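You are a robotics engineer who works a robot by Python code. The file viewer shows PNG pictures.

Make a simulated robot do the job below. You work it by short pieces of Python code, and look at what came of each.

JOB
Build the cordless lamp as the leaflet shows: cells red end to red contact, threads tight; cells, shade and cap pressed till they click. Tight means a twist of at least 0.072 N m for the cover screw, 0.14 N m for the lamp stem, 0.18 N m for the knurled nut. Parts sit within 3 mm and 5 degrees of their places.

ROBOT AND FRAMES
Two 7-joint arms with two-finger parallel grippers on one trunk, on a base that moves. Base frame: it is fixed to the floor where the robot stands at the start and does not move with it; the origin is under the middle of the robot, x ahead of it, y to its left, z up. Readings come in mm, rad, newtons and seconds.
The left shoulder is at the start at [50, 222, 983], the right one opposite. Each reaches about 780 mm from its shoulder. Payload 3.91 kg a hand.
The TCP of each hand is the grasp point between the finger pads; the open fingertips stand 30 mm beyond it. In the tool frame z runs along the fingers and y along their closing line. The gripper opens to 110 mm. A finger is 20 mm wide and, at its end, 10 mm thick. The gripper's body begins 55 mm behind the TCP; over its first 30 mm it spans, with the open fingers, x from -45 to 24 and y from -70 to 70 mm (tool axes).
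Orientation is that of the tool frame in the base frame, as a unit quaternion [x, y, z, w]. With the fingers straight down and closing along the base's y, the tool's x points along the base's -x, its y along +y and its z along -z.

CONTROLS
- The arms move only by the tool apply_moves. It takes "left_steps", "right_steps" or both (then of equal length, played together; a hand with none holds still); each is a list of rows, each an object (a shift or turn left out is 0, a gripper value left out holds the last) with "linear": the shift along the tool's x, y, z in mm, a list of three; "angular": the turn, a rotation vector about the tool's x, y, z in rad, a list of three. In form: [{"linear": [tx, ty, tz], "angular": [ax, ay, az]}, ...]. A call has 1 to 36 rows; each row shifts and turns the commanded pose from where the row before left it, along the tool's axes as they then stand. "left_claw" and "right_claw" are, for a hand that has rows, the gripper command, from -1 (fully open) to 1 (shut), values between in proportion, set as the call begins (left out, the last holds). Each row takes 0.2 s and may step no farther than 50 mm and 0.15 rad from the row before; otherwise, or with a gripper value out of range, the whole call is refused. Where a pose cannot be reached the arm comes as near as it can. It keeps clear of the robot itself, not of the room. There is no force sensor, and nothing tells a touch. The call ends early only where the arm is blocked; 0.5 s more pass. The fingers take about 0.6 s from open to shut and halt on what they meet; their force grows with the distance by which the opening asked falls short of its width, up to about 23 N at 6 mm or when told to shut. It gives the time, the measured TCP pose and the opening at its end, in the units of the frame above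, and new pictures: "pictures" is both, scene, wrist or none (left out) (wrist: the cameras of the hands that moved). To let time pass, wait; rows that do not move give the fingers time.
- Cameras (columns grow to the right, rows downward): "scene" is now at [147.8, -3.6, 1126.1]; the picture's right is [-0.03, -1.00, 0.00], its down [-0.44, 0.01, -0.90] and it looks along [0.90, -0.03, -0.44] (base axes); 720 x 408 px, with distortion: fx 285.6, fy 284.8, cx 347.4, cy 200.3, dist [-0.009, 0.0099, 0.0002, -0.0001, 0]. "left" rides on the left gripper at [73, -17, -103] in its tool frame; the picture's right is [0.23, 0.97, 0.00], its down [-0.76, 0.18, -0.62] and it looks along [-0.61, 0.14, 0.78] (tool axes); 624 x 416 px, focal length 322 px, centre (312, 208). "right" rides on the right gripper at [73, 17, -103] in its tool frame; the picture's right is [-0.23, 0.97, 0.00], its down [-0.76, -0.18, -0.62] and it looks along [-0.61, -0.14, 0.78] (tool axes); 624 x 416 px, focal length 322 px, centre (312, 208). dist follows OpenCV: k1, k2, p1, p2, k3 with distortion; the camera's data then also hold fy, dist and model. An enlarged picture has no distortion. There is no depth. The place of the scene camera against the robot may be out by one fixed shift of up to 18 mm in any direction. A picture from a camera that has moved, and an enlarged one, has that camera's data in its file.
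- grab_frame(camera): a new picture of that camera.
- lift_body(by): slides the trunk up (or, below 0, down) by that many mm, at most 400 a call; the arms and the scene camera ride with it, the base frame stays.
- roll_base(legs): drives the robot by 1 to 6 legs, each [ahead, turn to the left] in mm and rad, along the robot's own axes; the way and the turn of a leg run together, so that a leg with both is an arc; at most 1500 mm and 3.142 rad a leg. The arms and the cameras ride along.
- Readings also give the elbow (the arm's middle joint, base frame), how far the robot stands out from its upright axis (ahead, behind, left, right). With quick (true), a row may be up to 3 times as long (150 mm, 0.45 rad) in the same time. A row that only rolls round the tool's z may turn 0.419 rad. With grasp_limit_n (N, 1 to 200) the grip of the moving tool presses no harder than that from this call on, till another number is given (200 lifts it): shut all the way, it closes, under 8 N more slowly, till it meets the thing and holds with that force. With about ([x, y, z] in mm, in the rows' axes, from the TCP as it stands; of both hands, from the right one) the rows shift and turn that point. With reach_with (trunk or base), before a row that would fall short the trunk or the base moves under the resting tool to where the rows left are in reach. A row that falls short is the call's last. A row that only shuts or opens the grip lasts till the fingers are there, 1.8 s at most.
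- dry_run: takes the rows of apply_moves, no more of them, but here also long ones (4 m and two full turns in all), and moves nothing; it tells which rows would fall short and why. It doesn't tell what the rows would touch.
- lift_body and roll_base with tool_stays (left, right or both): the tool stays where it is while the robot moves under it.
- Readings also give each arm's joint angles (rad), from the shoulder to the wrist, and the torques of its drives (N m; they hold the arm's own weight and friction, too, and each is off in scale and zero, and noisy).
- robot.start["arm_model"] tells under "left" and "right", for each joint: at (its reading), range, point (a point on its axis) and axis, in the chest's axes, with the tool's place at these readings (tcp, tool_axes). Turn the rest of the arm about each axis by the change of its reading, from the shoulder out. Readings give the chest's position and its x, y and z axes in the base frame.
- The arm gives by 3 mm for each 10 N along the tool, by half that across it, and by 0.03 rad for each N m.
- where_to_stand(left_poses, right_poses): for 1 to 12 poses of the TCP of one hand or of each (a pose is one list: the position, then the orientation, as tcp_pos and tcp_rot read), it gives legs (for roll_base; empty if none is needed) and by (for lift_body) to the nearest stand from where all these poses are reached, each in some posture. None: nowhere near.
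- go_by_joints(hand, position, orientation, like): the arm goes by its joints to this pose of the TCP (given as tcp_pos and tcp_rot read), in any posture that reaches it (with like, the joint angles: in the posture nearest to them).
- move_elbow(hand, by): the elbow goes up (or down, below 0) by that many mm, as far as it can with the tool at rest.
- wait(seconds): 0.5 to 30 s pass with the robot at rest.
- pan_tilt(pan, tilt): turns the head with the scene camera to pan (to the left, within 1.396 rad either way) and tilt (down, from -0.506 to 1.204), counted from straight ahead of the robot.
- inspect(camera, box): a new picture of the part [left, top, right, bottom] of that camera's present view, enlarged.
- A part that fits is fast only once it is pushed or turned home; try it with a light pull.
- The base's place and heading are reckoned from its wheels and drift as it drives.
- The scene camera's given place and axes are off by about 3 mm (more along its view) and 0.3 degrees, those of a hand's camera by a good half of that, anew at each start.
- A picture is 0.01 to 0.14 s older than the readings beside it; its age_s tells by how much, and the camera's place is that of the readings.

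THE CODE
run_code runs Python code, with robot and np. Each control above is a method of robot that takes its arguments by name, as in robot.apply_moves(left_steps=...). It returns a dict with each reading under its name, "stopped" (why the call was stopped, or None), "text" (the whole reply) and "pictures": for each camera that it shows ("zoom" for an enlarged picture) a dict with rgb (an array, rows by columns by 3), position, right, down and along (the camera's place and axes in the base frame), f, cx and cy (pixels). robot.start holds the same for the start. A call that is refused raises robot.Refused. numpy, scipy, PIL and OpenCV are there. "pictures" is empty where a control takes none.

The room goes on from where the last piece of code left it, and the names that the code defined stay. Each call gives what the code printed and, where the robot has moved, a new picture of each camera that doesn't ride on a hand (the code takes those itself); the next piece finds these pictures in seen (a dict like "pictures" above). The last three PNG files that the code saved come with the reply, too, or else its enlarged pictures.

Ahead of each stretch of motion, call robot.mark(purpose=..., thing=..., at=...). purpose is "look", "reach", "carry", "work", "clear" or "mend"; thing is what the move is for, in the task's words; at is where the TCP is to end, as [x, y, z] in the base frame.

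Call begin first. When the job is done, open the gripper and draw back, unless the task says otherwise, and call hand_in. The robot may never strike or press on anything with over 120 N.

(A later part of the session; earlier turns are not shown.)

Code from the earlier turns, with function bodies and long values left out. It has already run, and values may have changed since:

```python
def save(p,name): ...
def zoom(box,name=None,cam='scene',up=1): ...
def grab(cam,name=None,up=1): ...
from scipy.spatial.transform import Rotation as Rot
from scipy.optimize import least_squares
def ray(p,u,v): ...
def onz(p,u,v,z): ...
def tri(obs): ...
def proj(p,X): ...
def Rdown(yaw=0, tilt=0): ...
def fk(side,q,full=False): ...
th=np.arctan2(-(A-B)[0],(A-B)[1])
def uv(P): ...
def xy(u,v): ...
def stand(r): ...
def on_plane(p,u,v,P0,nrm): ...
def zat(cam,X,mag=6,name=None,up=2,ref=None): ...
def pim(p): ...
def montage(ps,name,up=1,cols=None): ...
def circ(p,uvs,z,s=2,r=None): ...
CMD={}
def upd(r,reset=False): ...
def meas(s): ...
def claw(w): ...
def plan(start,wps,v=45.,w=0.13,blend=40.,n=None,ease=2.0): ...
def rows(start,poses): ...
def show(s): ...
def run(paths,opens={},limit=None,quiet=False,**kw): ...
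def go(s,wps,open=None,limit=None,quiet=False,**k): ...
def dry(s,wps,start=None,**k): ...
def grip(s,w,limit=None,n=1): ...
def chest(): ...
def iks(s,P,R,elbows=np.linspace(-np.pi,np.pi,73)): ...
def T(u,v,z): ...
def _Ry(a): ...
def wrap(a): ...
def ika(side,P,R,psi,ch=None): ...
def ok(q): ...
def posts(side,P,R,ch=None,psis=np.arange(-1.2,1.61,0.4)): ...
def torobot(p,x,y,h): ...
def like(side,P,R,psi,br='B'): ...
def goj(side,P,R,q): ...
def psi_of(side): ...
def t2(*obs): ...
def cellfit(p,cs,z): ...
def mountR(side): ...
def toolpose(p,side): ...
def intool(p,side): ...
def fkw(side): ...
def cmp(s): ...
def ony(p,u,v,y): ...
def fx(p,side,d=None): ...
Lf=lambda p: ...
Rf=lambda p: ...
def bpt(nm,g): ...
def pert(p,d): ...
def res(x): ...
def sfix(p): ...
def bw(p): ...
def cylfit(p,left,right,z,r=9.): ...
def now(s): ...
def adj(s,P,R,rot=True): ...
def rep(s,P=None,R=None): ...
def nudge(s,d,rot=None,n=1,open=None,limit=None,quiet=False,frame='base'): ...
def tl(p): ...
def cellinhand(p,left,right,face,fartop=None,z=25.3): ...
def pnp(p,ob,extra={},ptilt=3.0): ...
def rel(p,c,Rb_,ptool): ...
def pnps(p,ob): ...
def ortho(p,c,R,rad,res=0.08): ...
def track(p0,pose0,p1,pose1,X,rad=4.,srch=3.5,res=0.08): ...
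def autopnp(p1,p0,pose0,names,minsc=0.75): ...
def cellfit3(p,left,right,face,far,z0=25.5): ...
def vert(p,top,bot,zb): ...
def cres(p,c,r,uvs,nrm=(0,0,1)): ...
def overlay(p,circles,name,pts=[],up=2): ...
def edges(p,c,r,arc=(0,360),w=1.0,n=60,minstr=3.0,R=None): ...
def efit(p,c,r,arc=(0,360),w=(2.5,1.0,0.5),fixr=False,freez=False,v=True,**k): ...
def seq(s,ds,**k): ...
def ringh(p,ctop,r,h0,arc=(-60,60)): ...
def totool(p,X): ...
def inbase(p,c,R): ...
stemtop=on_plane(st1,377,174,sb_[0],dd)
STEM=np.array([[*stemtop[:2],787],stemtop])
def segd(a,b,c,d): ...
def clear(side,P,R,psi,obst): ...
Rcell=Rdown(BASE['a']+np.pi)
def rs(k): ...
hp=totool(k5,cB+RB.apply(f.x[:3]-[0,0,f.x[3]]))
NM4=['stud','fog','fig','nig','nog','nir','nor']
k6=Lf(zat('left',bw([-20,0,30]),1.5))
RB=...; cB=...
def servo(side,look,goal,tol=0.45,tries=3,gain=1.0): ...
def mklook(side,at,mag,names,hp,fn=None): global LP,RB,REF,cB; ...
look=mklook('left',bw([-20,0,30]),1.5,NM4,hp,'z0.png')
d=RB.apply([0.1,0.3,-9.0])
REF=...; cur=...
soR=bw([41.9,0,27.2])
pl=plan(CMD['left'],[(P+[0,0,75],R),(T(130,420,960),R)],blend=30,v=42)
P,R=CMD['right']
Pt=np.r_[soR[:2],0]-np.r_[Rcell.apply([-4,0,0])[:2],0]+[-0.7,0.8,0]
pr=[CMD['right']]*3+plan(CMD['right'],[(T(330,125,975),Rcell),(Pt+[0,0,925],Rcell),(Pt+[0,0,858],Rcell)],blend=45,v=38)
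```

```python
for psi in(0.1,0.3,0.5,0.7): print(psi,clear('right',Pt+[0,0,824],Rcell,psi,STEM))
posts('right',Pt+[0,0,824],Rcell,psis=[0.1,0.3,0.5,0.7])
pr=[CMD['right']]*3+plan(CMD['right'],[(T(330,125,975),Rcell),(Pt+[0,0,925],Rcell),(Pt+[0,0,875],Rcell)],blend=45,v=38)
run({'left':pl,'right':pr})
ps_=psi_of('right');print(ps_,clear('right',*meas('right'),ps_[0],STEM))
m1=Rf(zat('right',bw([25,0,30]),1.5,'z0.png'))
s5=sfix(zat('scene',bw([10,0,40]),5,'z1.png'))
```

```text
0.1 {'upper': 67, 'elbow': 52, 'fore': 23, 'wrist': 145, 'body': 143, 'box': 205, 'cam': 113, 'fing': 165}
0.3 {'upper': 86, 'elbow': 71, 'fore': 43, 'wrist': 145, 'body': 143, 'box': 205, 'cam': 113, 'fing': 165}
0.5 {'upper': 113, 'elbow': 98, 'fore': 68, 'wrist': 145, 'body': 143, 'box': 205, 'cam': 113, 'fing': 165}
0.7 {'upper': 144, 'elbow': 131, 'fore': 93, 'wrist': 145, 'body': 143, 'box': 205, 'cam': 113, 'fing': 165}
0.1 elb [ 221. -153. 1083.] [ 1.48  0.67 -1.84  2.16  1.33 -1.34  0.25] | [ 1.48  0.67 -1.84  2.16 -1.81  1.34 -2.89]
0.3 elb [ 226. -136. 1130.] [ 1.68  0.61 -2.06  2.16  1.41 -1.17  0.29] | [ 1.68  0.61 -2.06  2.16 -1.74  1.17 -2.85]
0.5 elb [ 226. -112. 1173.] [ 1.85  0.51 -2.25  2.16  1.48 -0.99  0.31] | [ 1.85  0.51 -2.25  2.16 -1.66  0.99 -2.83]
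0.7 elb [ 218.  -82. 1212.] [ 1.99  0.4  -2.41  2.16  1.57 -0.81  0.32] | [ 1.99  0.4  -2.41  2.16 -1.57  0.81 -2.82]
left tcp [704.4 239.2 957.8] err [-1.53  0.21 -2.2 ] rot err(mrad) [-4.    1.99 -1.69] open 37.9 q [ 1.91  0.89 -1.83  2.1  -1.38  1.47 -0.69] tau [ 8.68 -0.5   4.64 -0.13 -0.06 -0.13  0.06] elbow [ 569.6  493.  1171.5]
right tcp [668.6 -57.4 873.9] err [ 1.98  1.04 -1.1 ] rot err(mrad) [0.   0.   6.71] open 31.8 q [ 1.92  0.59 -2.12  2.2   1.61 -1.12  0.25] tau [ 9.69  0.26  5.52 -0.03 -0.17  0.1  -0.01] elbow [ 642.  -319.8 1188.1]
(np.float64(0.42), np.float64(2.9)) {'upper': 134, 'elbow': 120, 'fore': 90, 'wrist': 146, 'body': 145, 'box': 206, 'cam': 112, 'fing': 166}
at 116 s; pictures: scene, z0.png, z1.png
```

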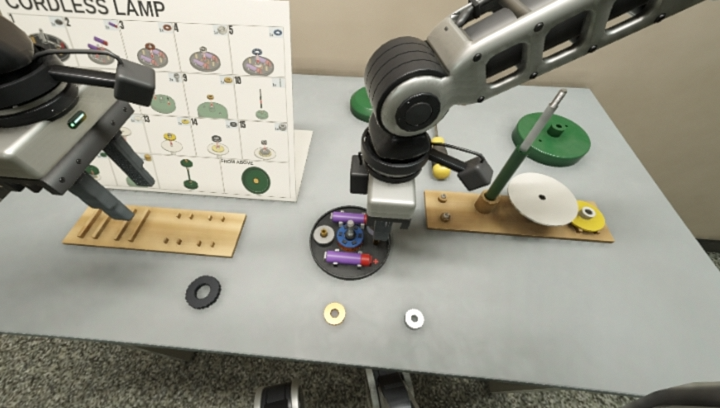

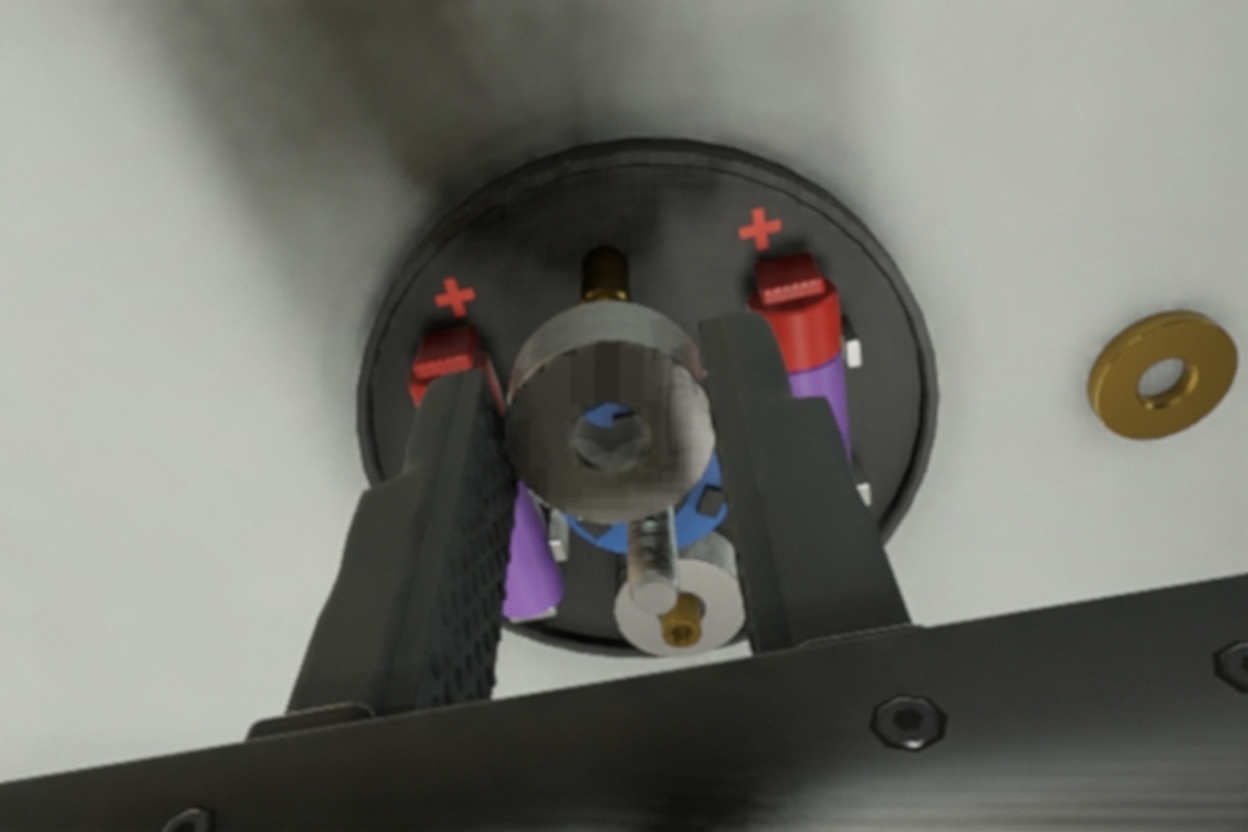

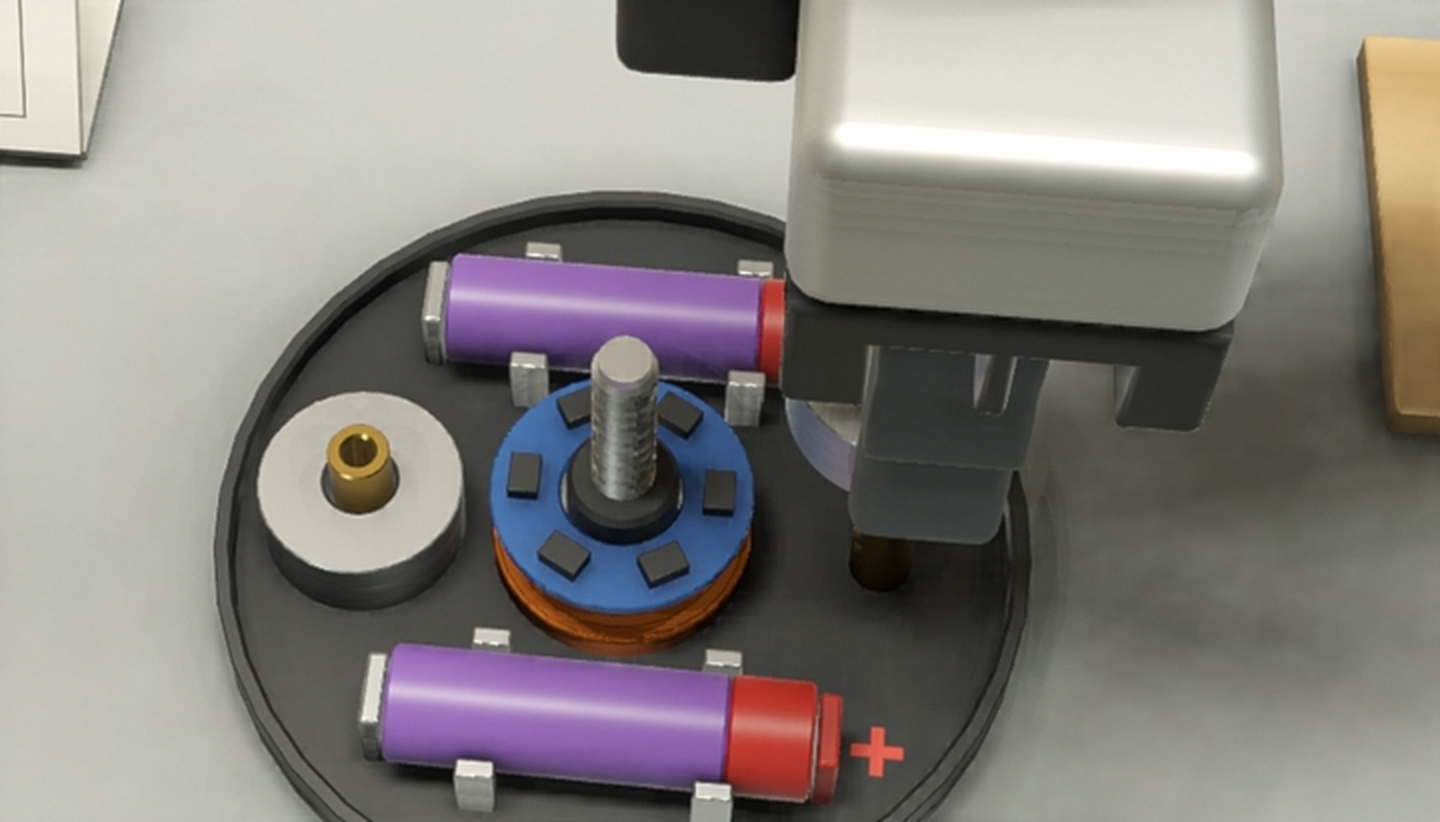

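```python
cB,RB=pnp(m1,{'stud':(656,595),'soL':(682,632),'fplus':(455,297),'nplus':(760,228),'nred':(793,293),'nor':(854,353),'nog':(864,493),'fig':(557,550)})
cS,RS=pnp(s5,{'stud':(626,360),'soL':(359,450),'nplus':(877,752),'fig':(528,360),'fir':(746,378),'fog':(543,250),'for':(755,268),'nig':(491,637),'nir':(724,658),'nog':(475,770),'nor':(712,792)})
SREF3=(s5,(cS,RS))
qh=inbase(m1,cB,RB);qs=inbase(s5,cS,RS)
c0=rel(m1,cB,RB,[-4.2,0.1,25.5])
hb=edges(qh,c0-[0,0,13.4],16.4,(-60,60),1.5);ht=edges(qh,c0,16.3,[(130,230),(-40,40)],1.0)
sb=[(787,415),(796,448),(820,474),(848,489)];stp=[(812,409),(835,430),(855,442)]
def rs(k): return np.r_[cres(qh,k[:3]-[0,0,k[3]],16.4,hb),cres(qh,k[:3],16.3,ht),2*cres(qs,k[:3]-[0,0,k[3]],16.4,sb),cres(qs,k[:3],16.3,stp),(k[3]-13.4)*3]
f=least_squares(rs,[*c0,13.4],loss='soft_l1');print(f.x,np.round(f.fun,1))
hp=totool(m1,cB+RB.apply(f.x[:3]-[0,0,f.x[3]]));print(hp)
REF=(m1,(cB,RB));NM5=['stud','soL','fplus','nplus','nred','nor']
cur=rel(m1,cB,RB,hp)
nudge('right',RB.apply(np.array([41.9,0,30.0])-cur),n=3)
look=mklook('right',bw([25,0,30]),1.5,NM5,hp,'z0.png');cur,Rr=look()
s5=sfix(zat('scene',bw([25,0,30]),6,'z1.png'))
```

```text
base [679.05 -16.65 778.93] ang -1.8451 tilt [ 0.09 -1.08] res px [1.2 0.5 0.2 0.9 1.9 0.4 0.7 1.3]
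base [680.83 -15.4  779.03] ang -1.8479 tilt [ 1.86 -1.1 ] res px [1.5 1.5 0.2 1.  0.7 0.7 0.7 1.2 0.9 0.4 0.3]
[40.05 -0.24 70.66 14.36] [ 0.6  0.1 -0.7 -0.4 -0.1 -0.2 -0.2  0.2 -0.3  0.5  1.3  0.2  1.  -0.4  0.1 -0.1  0.1  0.7  0.9  0.9 -1.9 -2.7  3.  -1.2 -0.5  0.7 -0.3  0.7  0.4
  0.1 -0.5  3.8  0.2 -1.1 -2.2 -1.3  1.8 -0.3  0.3  1.8  0.3  0.5 -0.9 -1.3 -0.8 -1.9 -1.  -4.3  2.6  0.4 -4.2  0.1  0.1  0.7  2.9]
[-3.85  0.18 38.7 ]
right tcp [666.9 -61.  848.4] err [ 0.53 -0.72 -0.3 ] rot err(mrad) [ 0.    0.   -3.29] open 31.8 q [ 1.86  0.57 -2.17  2.19  1.53 -1.07  0.28] tau [10.53  0.84  5.93  0.4   0.    0.02 -0.09] elbow [ 649.4 -316.6 1173.5]
['fplus', 'nplus', 'nred', 'nor']
base [680.1  -16.63 778.44] ang -1.8456 tilt [-0.1  -0.32] res px [0.1 0.4 1.1 0.5]
   cur [43.19  0.91 29.97]
at 117 s; pictures: scene, z0.png, z1.png
```

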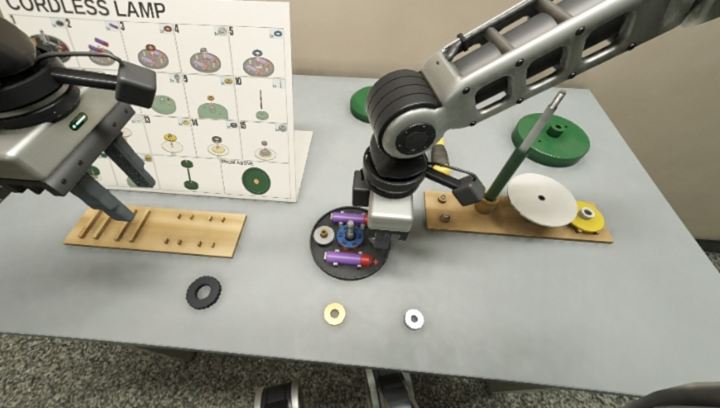

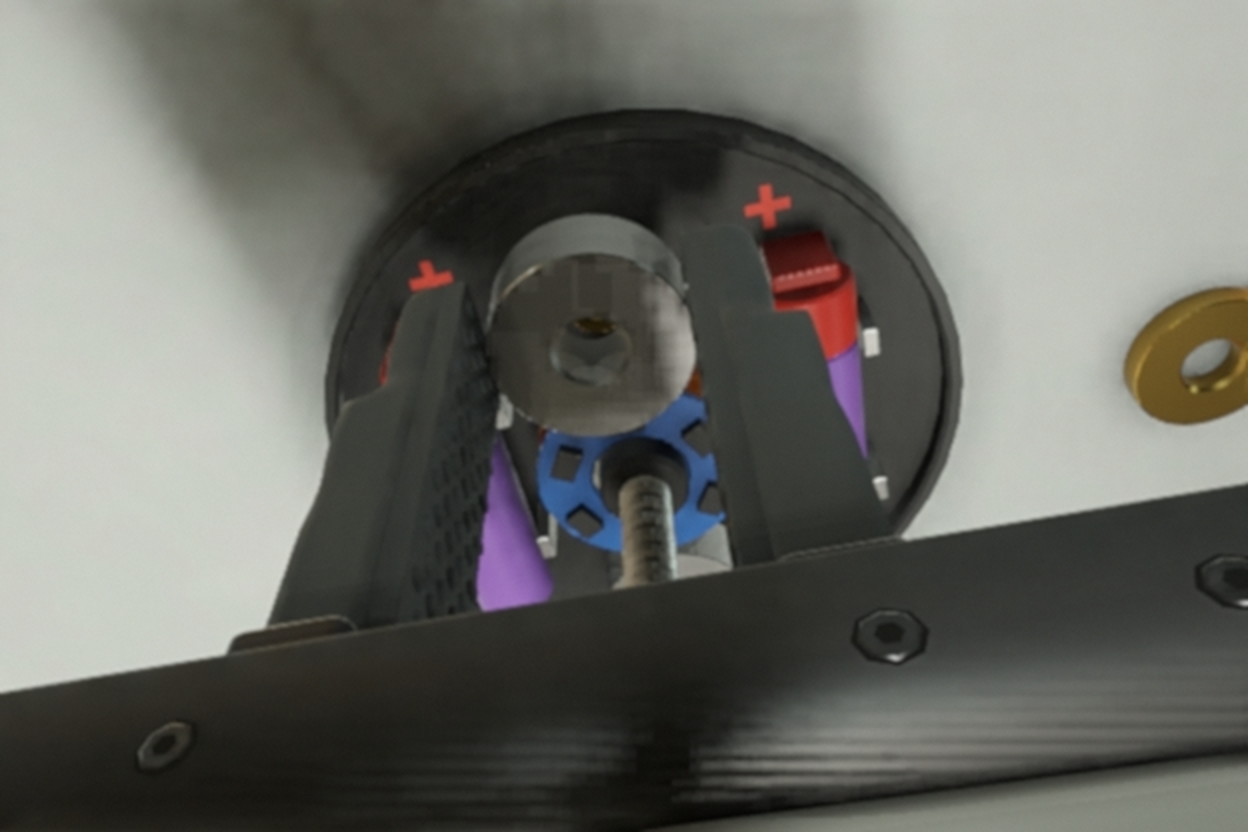

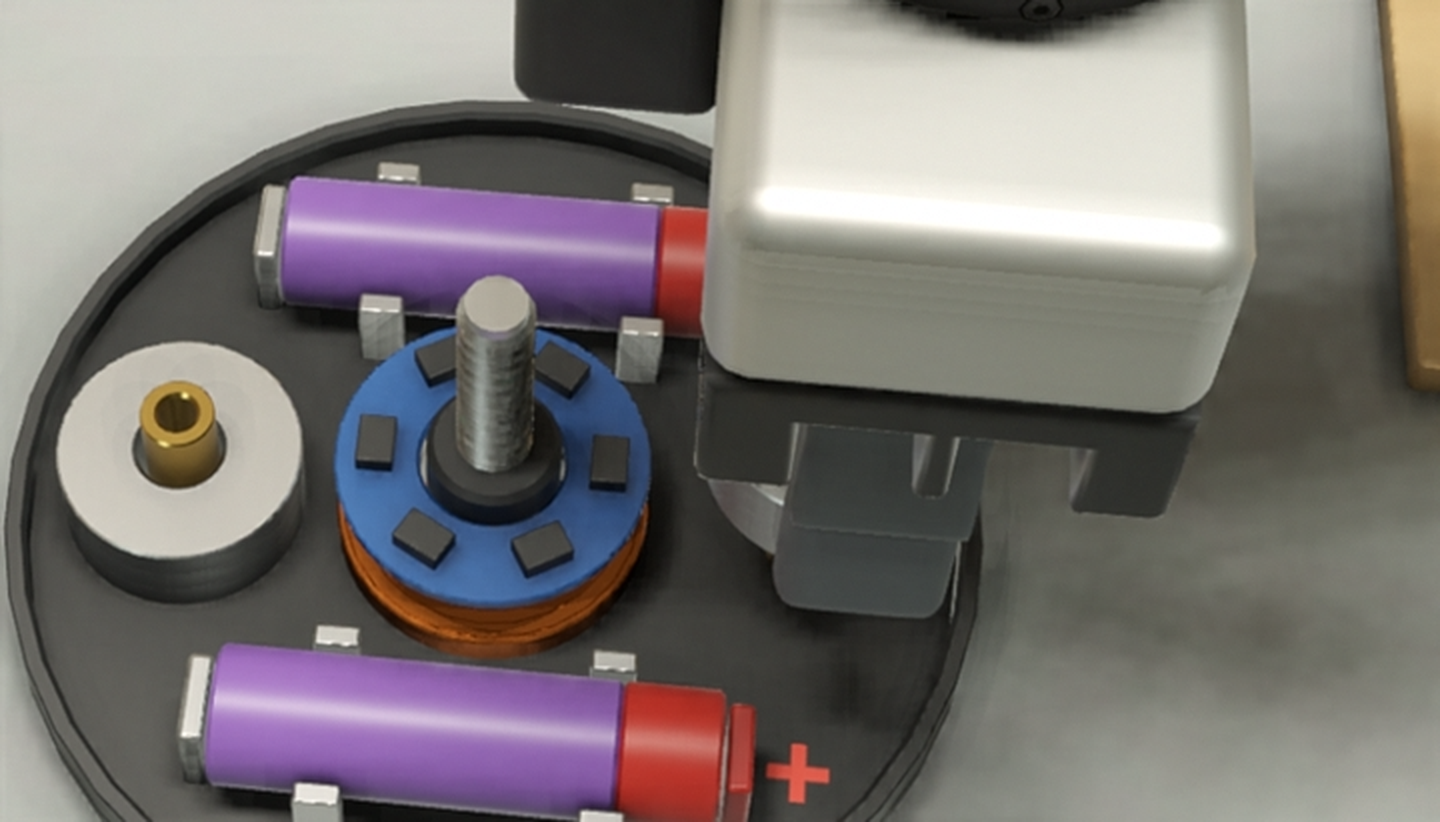

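```python
cB,RB=pnp(LP,{'nplus':(767,206),'fplus':(431,282),'nred':(806,276),'nor':(871,341),'nog':(880,488),'fig':(547,547)})
cur=rel(LP,cB,RB,hp);print(cur);REF=(LP,(cB,RB));NM5[:]=['nplus','nred','nor','nog','fig']
d=RB.apply([(41.9-cur[0])*0.75,-cur[1]*0.75,-9.0])
seq('right',[d*[1,1,0.05],d*[1,1,0.2],d*[1,1,0.55],d])
look=mklook('right',bw([15,0,25]),1.5,NM5,hp,'z0.png');cur,Rr=look()
ps_=psi_of('right');print(ps_,clear('right',*meas('right'),ps_[0],STEM))
```

```text
base [680.13 -16.57 778.52] ang -1.8417 tilt [ 0.66 -0.52] res px [0.6 0.4 1.4 0.5 1.1 0.4]
[43.23  0.73 29.93]
right tcp [669.2 -59.9 839.8] err [ 3.08 -0.73  0.1 ] rot err(mrad) [ 1.6   1.2  -1.69] open 31.8 q [ 1.84  0.56 -2.18  2.18  1.5  -1.06  0.29] tau [10.03  1.01  5.11  0.58 -0.08 -0.31 -0.09] elbow [ 648.4 -311.2 1172.4]
['nplus', 'nred', 'nor', 'nog', 'fig']
base [678.62 -16.53 779.9 ] ang -1.8489 tilt [-0.35 -1.97] res px [3.1 5.6 2.6 0.4 0.8]
   cur [41.79  0.67 21.85]
(np.float64(0.44), np.float64(3.5)) {'upper': 115, 'elbow': 101, 'fore': 68, 'wrist': 143, 'body': 142, 'box': 203, 'cam': 110, 'fing': 163}
at 118 s; pictures: scene, z0.png
```

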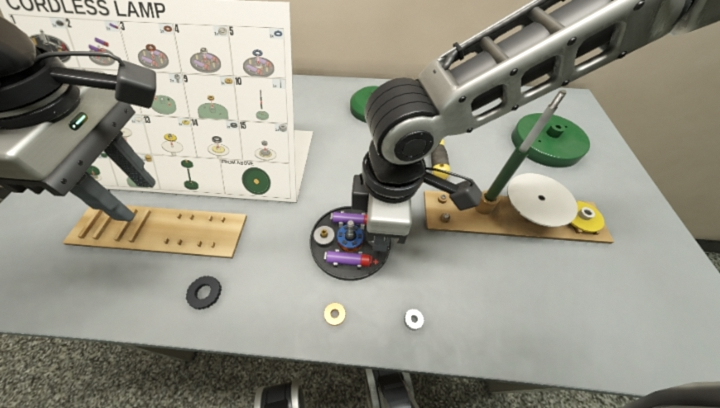

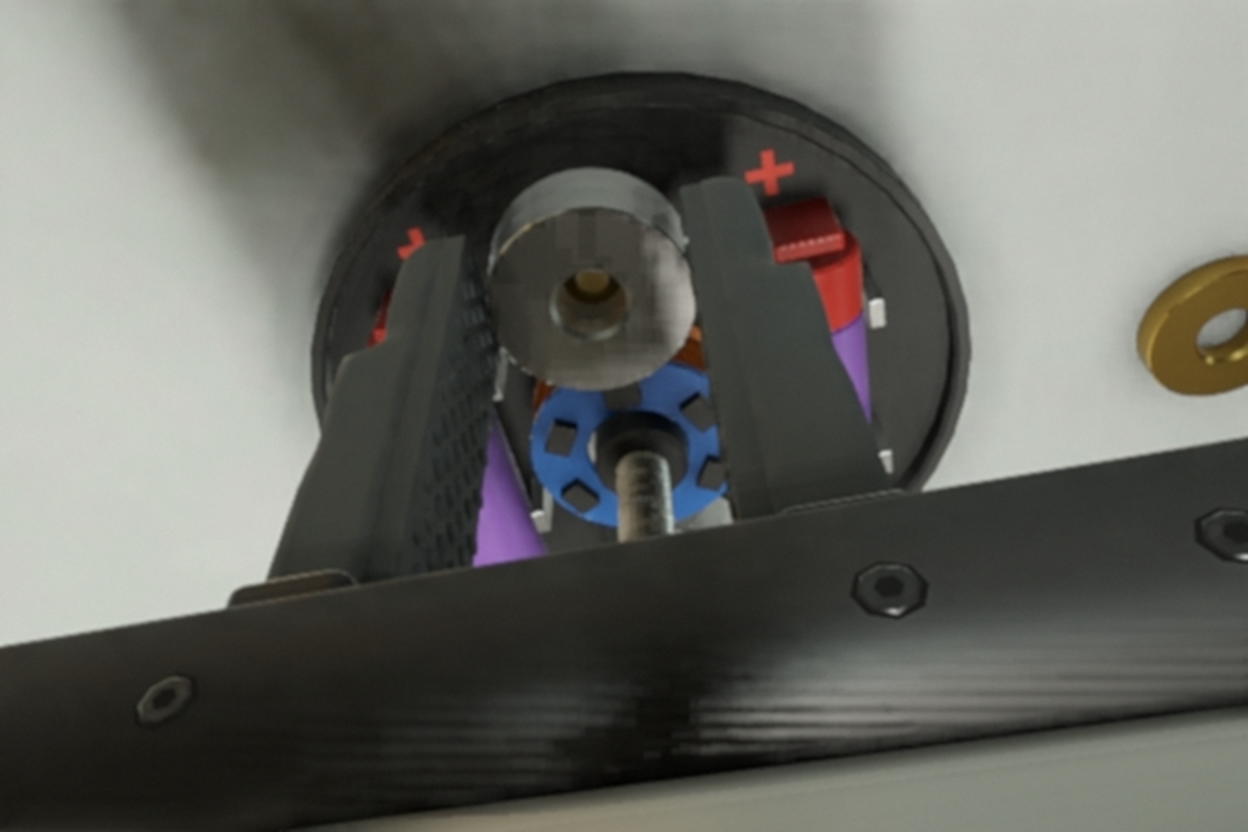

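```python
nudge('right',RB.apply([0,-0.4,5.6-cur[2]]),n=3)
m3=Rf(zat('right',bw([15,0,25]),1.5))
cB,RB=autopnp(m3,*REF,['nplus','nor','fig','nog']);cur=rel(m3,cB,RB,hp);print(cur)
if cur[2]<7.5:
    robot.mark(purpose='clear',thing='second steel weight',at=[float(v) for v in bw([45,0,150])])
    grip('right',38)
S9=sfix(grab('scene'));X=onz(S9,553,135,812);print(X,uv(X))
s11=sfix(zat('scene',X,6,'z1.png'));montage([m3,Rf(zat('right',bw([15,0,25]),1.5))],'z0.png')
```

```text
right tcp [666.7 -61.2 824.5] err [ 0.93 -2.14  1.05] rot err(mrad) [-0.39 -2.8  -1.69] open 31.8 q [ 1.8   0.55 -2.2   2.16  1.45 -1.04  0.31] tau [ 9.98  0.27  5.45  0.53 -0.04 -0.17 -0.05] elbow [ 652.2 -306.8 1161.3]
['nplus', 'nor']
base [679.01 -17.38 777.25] ang -1.8452 tilt [ 0. -0.] res px [0. 0.]
[42.27 -0.3   6.63]
right tcp [666.6 -61.2 824.4] err [ 0.83 -2.14  0.95] rot err(mrad) [-0.39 -2.8  -1.69] open 38.0 q [ 1.8   0.55 -2.2   2.16  1.45 -1.04  0.31] tau [10.55  0.27  5.89  0.4  -0.03  0.04 -0.05] elbow [ 652.2 -306.8 1161.3]
[ 827.78 -456.36  812.  ] [ 434.32 -216.98]
at 120 s; pictures: scene, z1.png, z0.png
```

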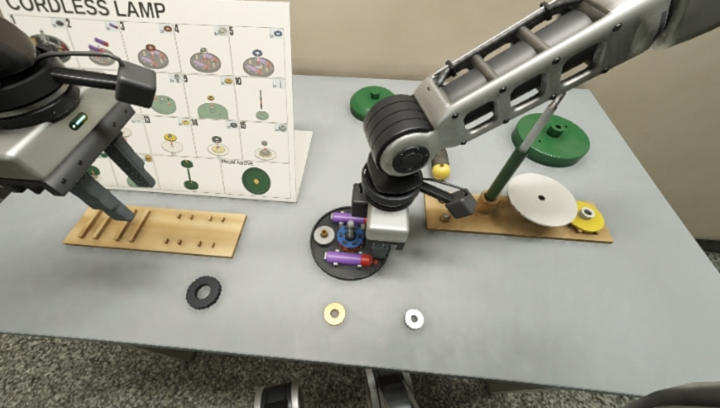

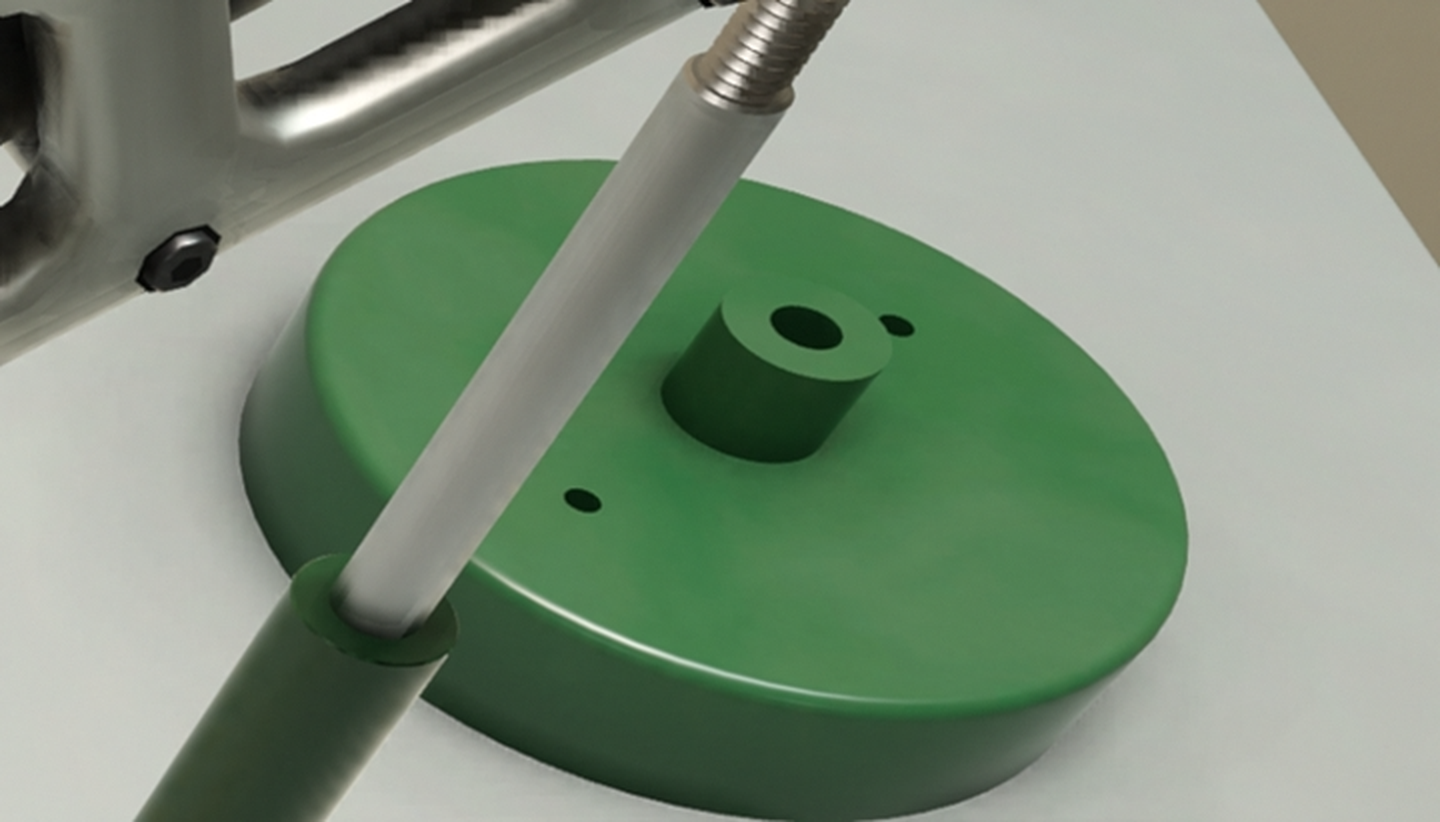

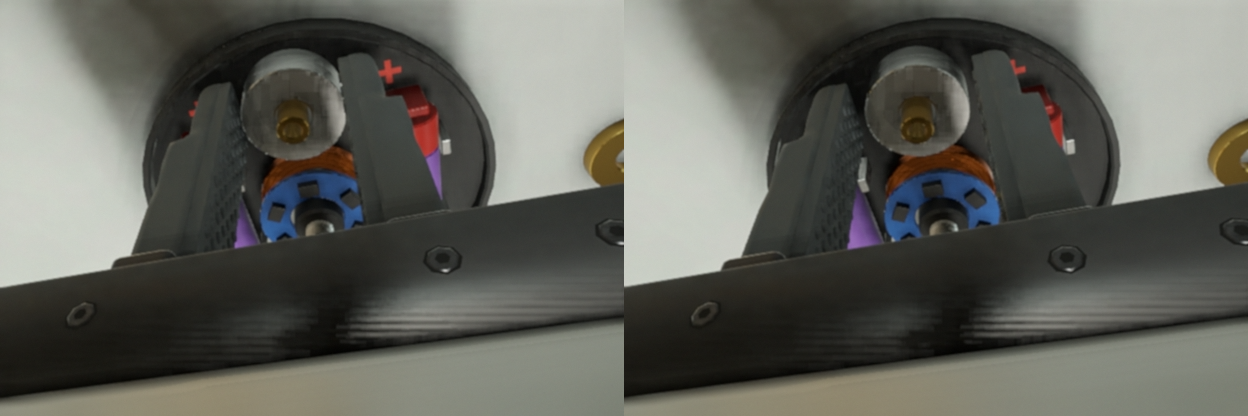

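```python
cv=circ(s11,[(239,440),(255,520),(290,578),(430,703),(560,770),(700,810),(850,821),(980,795),(1040,757)],780);print(cv)
cc=np.r_[cv[0],780];dd=cc-s11['position'];dd[2]=0
for z in(802,804,806,808):
    h1_=onz(s11,583/2,500/2,z);h2_=onz(s11,897/2,326/2,z);print(z,(h1_+h2_)/2,np.linalg.norm(h1_-h2_),np.degrees(np.arctan2(*(h2_-h1_)[1::-1])-th))
print('boss top',on_plane(s11,807/2,327/2,cc,dd))
bt=on_plane(s11,807/2,327/2,cc,dd);efit(s11,bt,13,arc=(-90,90),w=(1,0.5));efit(s11,bt,5.6,w=(1,0.5))
```

```text
(array([ 836.22, -465.11]), 69.11, 0.1)
802 [ 840.69 -471.24  802.  ] 84.48882148244957 -53.23267454159219
804 [ 838.82 -468.75  804.  ] 84.06589100498832 -53.23267454159227
806 [ 836.95 -466.26  806.  ] 83.642960527527 -53.23267454159214
808 [ 835.08 -463.77  808.  ] 83.22003005006559 -53.23267454159225
boss top [ 836.12 -465.18  824.87]
efit [ 835.88 -464.92  824.87] r 12.851 n 30 inl 30 med 0.13
efit [ 836.   -465.03  824.87] r 5.457 n 60 inl 60 med 0.12
at 120 s; pictures: none, as the robot has not moved
```

```python
cov=np.array([836.1,-465.1,824.9]);Rcv=Rdown(th+np.radians(-53.23+180))
robot.mark(purpose='reach',thing='green cover',at=[float(v) for v in cov+[0,0,16]])
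P,R=CMD['right']
wp=[(P+[0,0,85],R),(T(390,110,975),R),(T(430,-130,960),Rdown(th+2.0)),(cov+[0,0,95],Rcv),(cov+[-1,0.5,52],Rcv)]
pr=plan(CMD['right'],wp,blend=50,v=45)
print(len(pr),[min(clear('right',p_,R_,0.2,STEM).values()) for p_,R_ in pr])
posts('right',cov+[0,0,16],Rcv,psis=[0.3]);print(clear('right',cov+[0,0,16],Rcv,0.2,STEM))
t=robot.dry_run(right_steps=rows(CMD['right'],pr+[(cov+[0,0,16],Rcv)]))['text'];print(t)
if t.startswith('every'):
    run({'right':pr})
    n1=Rf(zat('right',cov-[0,0,12],1.5,'z0.png'))
    k=efit(n1,cov,5.5,w=(3,1,0.5));k_=efit(n1,k[0],13,arc=(-80,80),w=(1,0.5));print(n1['tool'][0])
```

```text
18 [36, 56, 78, 84, 70, 74, 94, 104, 106, 87, 70, 73, 94, 125, 158, 166, 158, 155]
0.3 elb [ 167. -254. 1105.] [ 1.58  1.06 -1.91  0.98  1.76 -1.3  -2.03] | [ 1.58  1.06 -1.91  0.98 -1.38  1.3   1.11]
{'upper': 170, 'elbow': 162, 'fore': 144, 'wrist': 192, 'body': 201, 'box': 186, 'cam': 256, 'fing': 212}
every row is in reach
right tcp [ 835.9 -466.9  876.9] err [ 0.8 -2.3  0. ] rot err(mrad) [ 4.95 -3.39  0.3 ] open 38.0 q [ 1.76  1.06 -2.09  0.99  1.85 -1.33 -2.05] tau [11.28 -0.83  5.8  -0.9  -0.19  0.15 -0.06] elbow [ 557.7 -418.3 1129.4]
efit [ 834.95 -469.03  824.9 ] r 5.235 n 60 inl 60 med 0.18
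efit [ 834.87 -468.86  824.9 ] r 13.248 n 23 inl 22 med 0.28
[ 835.7  -468.57  875.9 ]
at 124 s; pictures: scene, z0.png
```

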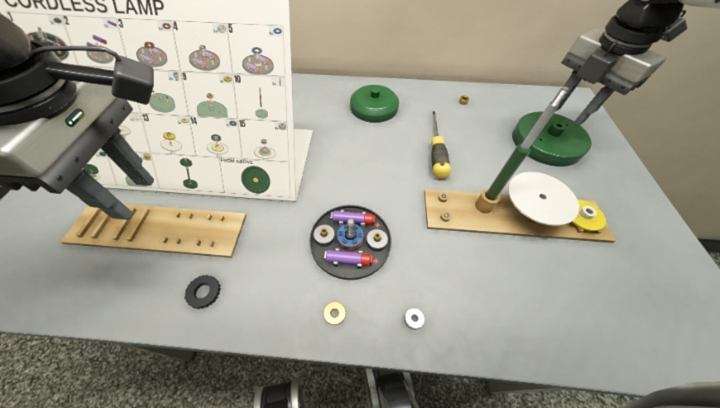

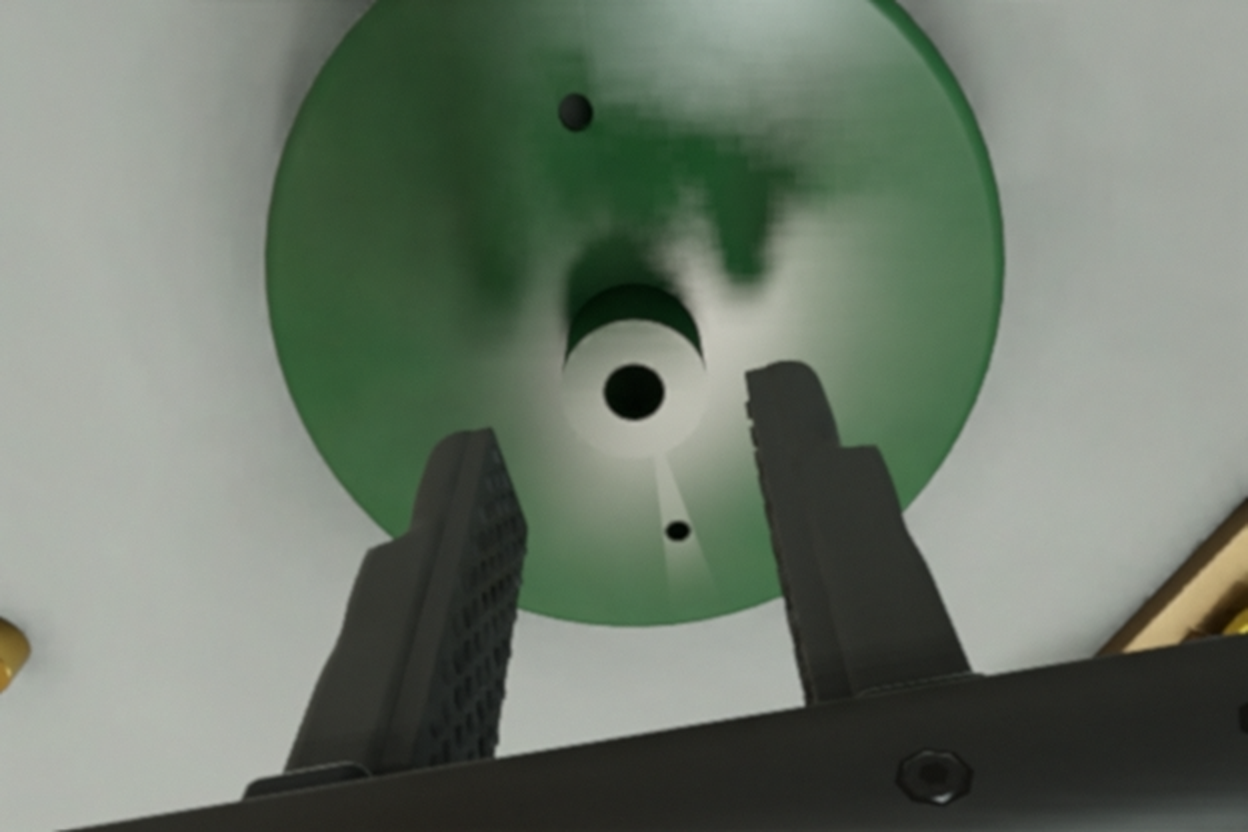

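```python
def holes(p,z,uvs,r=2.75):
    return [efit(p,onz(p,u/2,v/2,z),r,w=(1,0.5),v=False) for u,v in uvs]
H=holes(n1,806.9,[(576,112),(678,531)]);sp=np.linalg.norm(H[0][0]-H[1][0]);print(H,sp,(H[0][0]+H[1][0])/2)
ztop=n1['position'][2]-(n1['position'][2]-806.9)*83.9/sp;print('top z by scale',ztop)
H=holes(n1,ztop,[(576,112),(678,531)]);cc=(H[0][0]+H[1][0])/2;print(cc,onz(n1,634/2,392/2,ztop+18.05))
P,R=n1['tool'];d=np.r_[cc[:2],ztop+33.5]-P;print(d)
zt=R.apply([0,0,1]);lev=np.cross(zt,[0,0,-1]);print(lev*1000)
P0,R0=CMD['right'];R1=Rot.from_rotvec(lev*0.6)*R0
run({'right':[(P0+d*f_,R1) for f_ in([0.6,0.6,0.15],[1,1,0.5],[1,1,0.85],[1,1,1])]})
n2=Rf(zat('right',cc+[0,0,5],1.3));kb=efit(tl(n2),totool(n2,cc+[0,0,18.05]),5.25,w=(2.5,1,0.5))
if abs(kb[0][1])<2 and abs(kb[0][0])<2.5:
    grip('right',0)
    n3=Rf(zat('right',cc+[0,0,5],1.3,'z0.png'))
```

```text
[(array([ 850.21, -507.81,  806.9 ]), np.float64(2.8189340059211827)), (array([ 819.67, -430.17,  806.9 ]), np.float64(2.455470927589218))] 83.42958217169043 [ 834.94 -468.99  806.9 ]
top z by scale 805.9143727845881
[ 834.88 -468.58  805.91] [ 834.95 -468.76  823.96]
[ -0.82  -0.01 -36.49]
[-4.23  1.05  0.  ]
right tcp [ 836.1 -466.1  841.3] err [ 1.82 -1.49  0.89] rot err(mrad) [0.89 0.5  0.3 ] open 38.0 q [ 1.67  1.04 -2.08  0.98  1.85 -1.25 -2.04] tau [11.14 -0.7   5.21 -1.3  -0.07  0.03 -0.1 ] elbow [ 563.5 -415.9 1114.8]
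efit [ 1.53  0.15 15.83] r 5.337 n 60 inl 60 med 0.31
right tcp [ 836.1 -466.1  841.3] err [ 1.82 -1.49  0.89] rot err(mrad) [ 1.41 -2.28  0.3 ] open 25.5 q [ 1.67  1.04 -2.08  0.98  1.85 -1.25 -2.04] tau [11.17 -0.63  5.41 -1.23 -0.03  0.11 -0.05] elbow [ 563.5 -415.9 1114.8]
at 126 s; pictures: scene, z0.png
```

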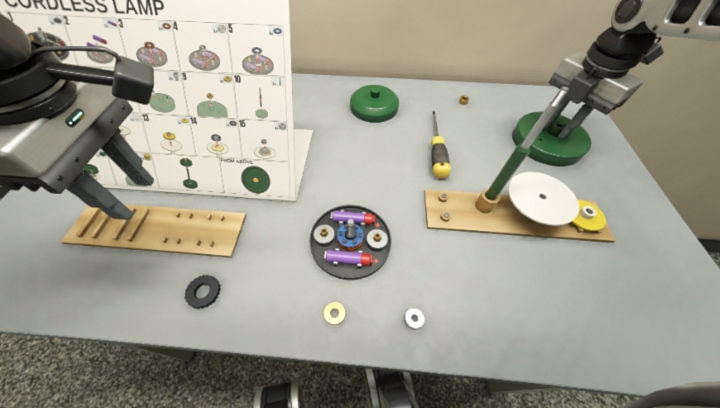

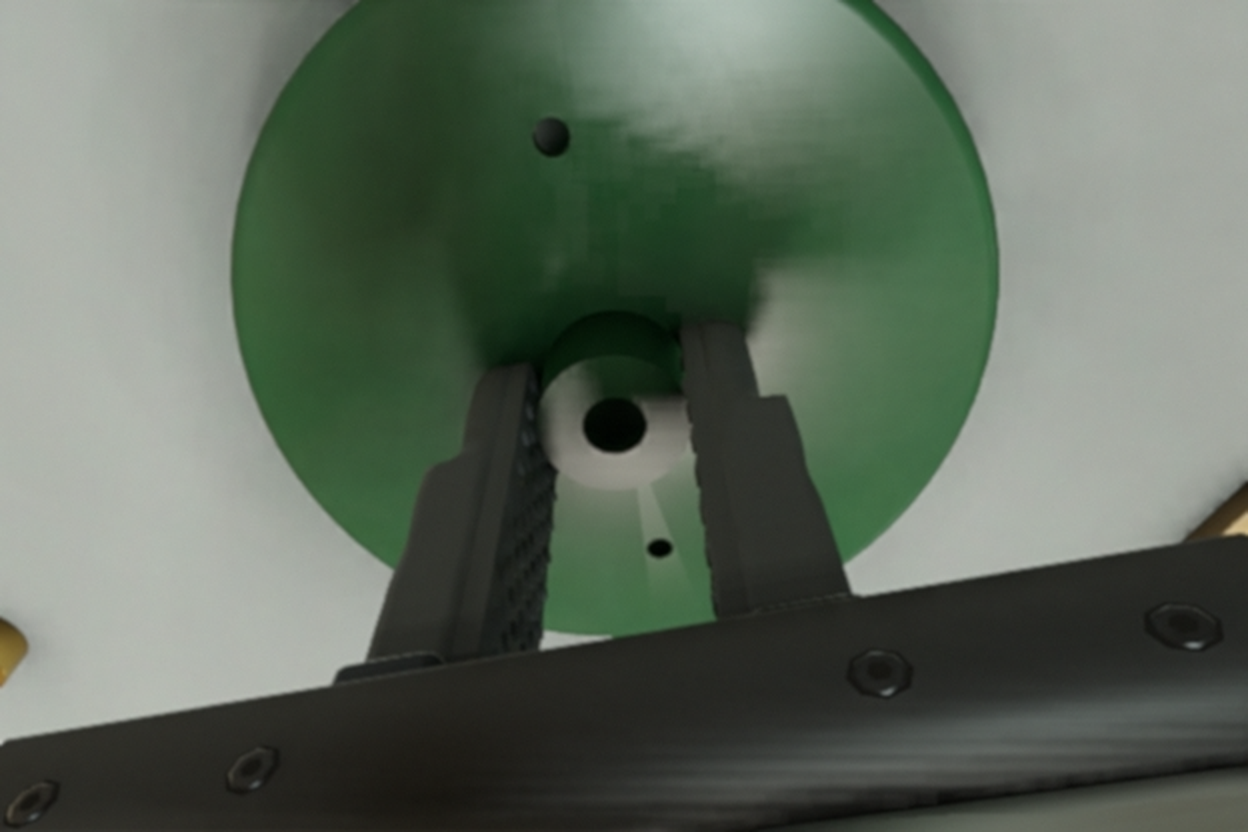

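```python
def coverfit(q,uvs,z0):
    H=holes(q,z0,uvs[:2]);bo=efit(q,onz(q,uvs[2][0]/2,uvs[2][1]/2,z0+(18.05 if q['along'][2]<0 else -18.05)),5.3,w=(1,0.5),v=False)
    U=np.array([proj(q,H[0][0]),proj(q,H[1][0]),proj(q,bo[0])]);sg=1 if q['along'][2]<0 else -1
    def rs(k):
        a=np.array([np.cos(k[3]),np.sin(k[3]),0])*41.95
        return (proj(q,[k[:3]+a,k[:3]-a,k[:3]+[0,0,18.05*sg]])-U).ravel()*2
    d=H[0][0]-H[1][0];f=least_squares(rs,[*(H[0][0]+H[1][0])/2,np.arctan2(d[1],d[0])]);print('cover',f.x[:3],round(f.x[3],4),np.round(f.fun,1));return f.x
cvh=coverfit(tl(n3),[(551,136),(659,548),(615,425)],33.9)
sb0=sfix(zat('scene',bw([0,-20,20]),3.6,'z1.png'))
cS,RS=autopnp(sb0,*SREF3,['stud','soL','nplus','fig','fir','fog','for','nig','nir','nog','nor']);SB=(sb0,(cS,RS))
Rcv2=Rdown(RS.as_euler('zyx')[0]+np.pi+cvh[3])
robot.mark(purpose='carry',thing='green cover',at=[float(v) for v in bw([0,0,64])])
P,R=CMD['right'];Pt=np.r_[cS[:2],0]-np.r_[Rcv2.apply(cvh[:3])[:2],0]+[-1.8,-0.3,0]
wp=[(P+[0,0,90],R),(T(440,-110,985),Rdown(th+2.0)),(T(390,150,985),Rcv2),(Pt+[0,0,950],Rcv2),(Pt+[0,0,913],Rcv2)]
pr=plan(CMD['right'],wp,blend=50,v=38)
print([min(clear('right',p_,R_,0.2,STEM).values()) for p_,R_ in pr],min(np.linalg.norm((p_-stemtop)[:2]) for p_,R_ in pr))
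t=robot.dry_run(right_steps=rows(CMD['right'],pr))['text'];print(t)
if t.startswith('every'):
    run({'right':pr});print(psi_of('right'))
    n4=Rf(zat('right',meas('right')[0]-[0,0,30],1.3,'z0.png'))
    sb1=sfix(zat('scene',bw([0,-20,70]),3.6,'z2.png'))
```

```text
cover [ 1.55  0.18 33.7 ] -0.0046 [ 0.1 -0.2  0.  -0.7 -0.1  0.7]
['stud', 'soL', 'nplus', 'fig', 'fir', 'fog', 'for', 'nig', 'nir', 'nog']
base [680.72 -15.82 778.9 ] ang -1.8484 tilt [ 0.65 -0.26] res px [0.6 0.2 0.4 0.2 0.2 0.2 0.2 0.3 0.2 0.1]
[145, 153, 163, 165, 155, 132, 112, 96, 86, 89, 103, 112, 102, 97, 98, 102, 105, 105, 103, 98, 85, 80] 167.6877735399499
every row is in reach
right tcp [679.8 -14.7 913.8] err [ 0.27 -0.02  0.8 ] rot err(mrad) [1.6  1.2  4.05] open 25.5 q [ 2.    0.45 -2.05  2.1   1.79 -1.15  0.24] tau [10.76  1.49  6.05 -1.22 -0.05 -0.02 -0.12] elbow [ 648.5 -279.2 1220. ]
(np.float64(0.48), np.float64(1.7))
at 130 s; pictures: scene, z1.png, z0.png, z2.png
```

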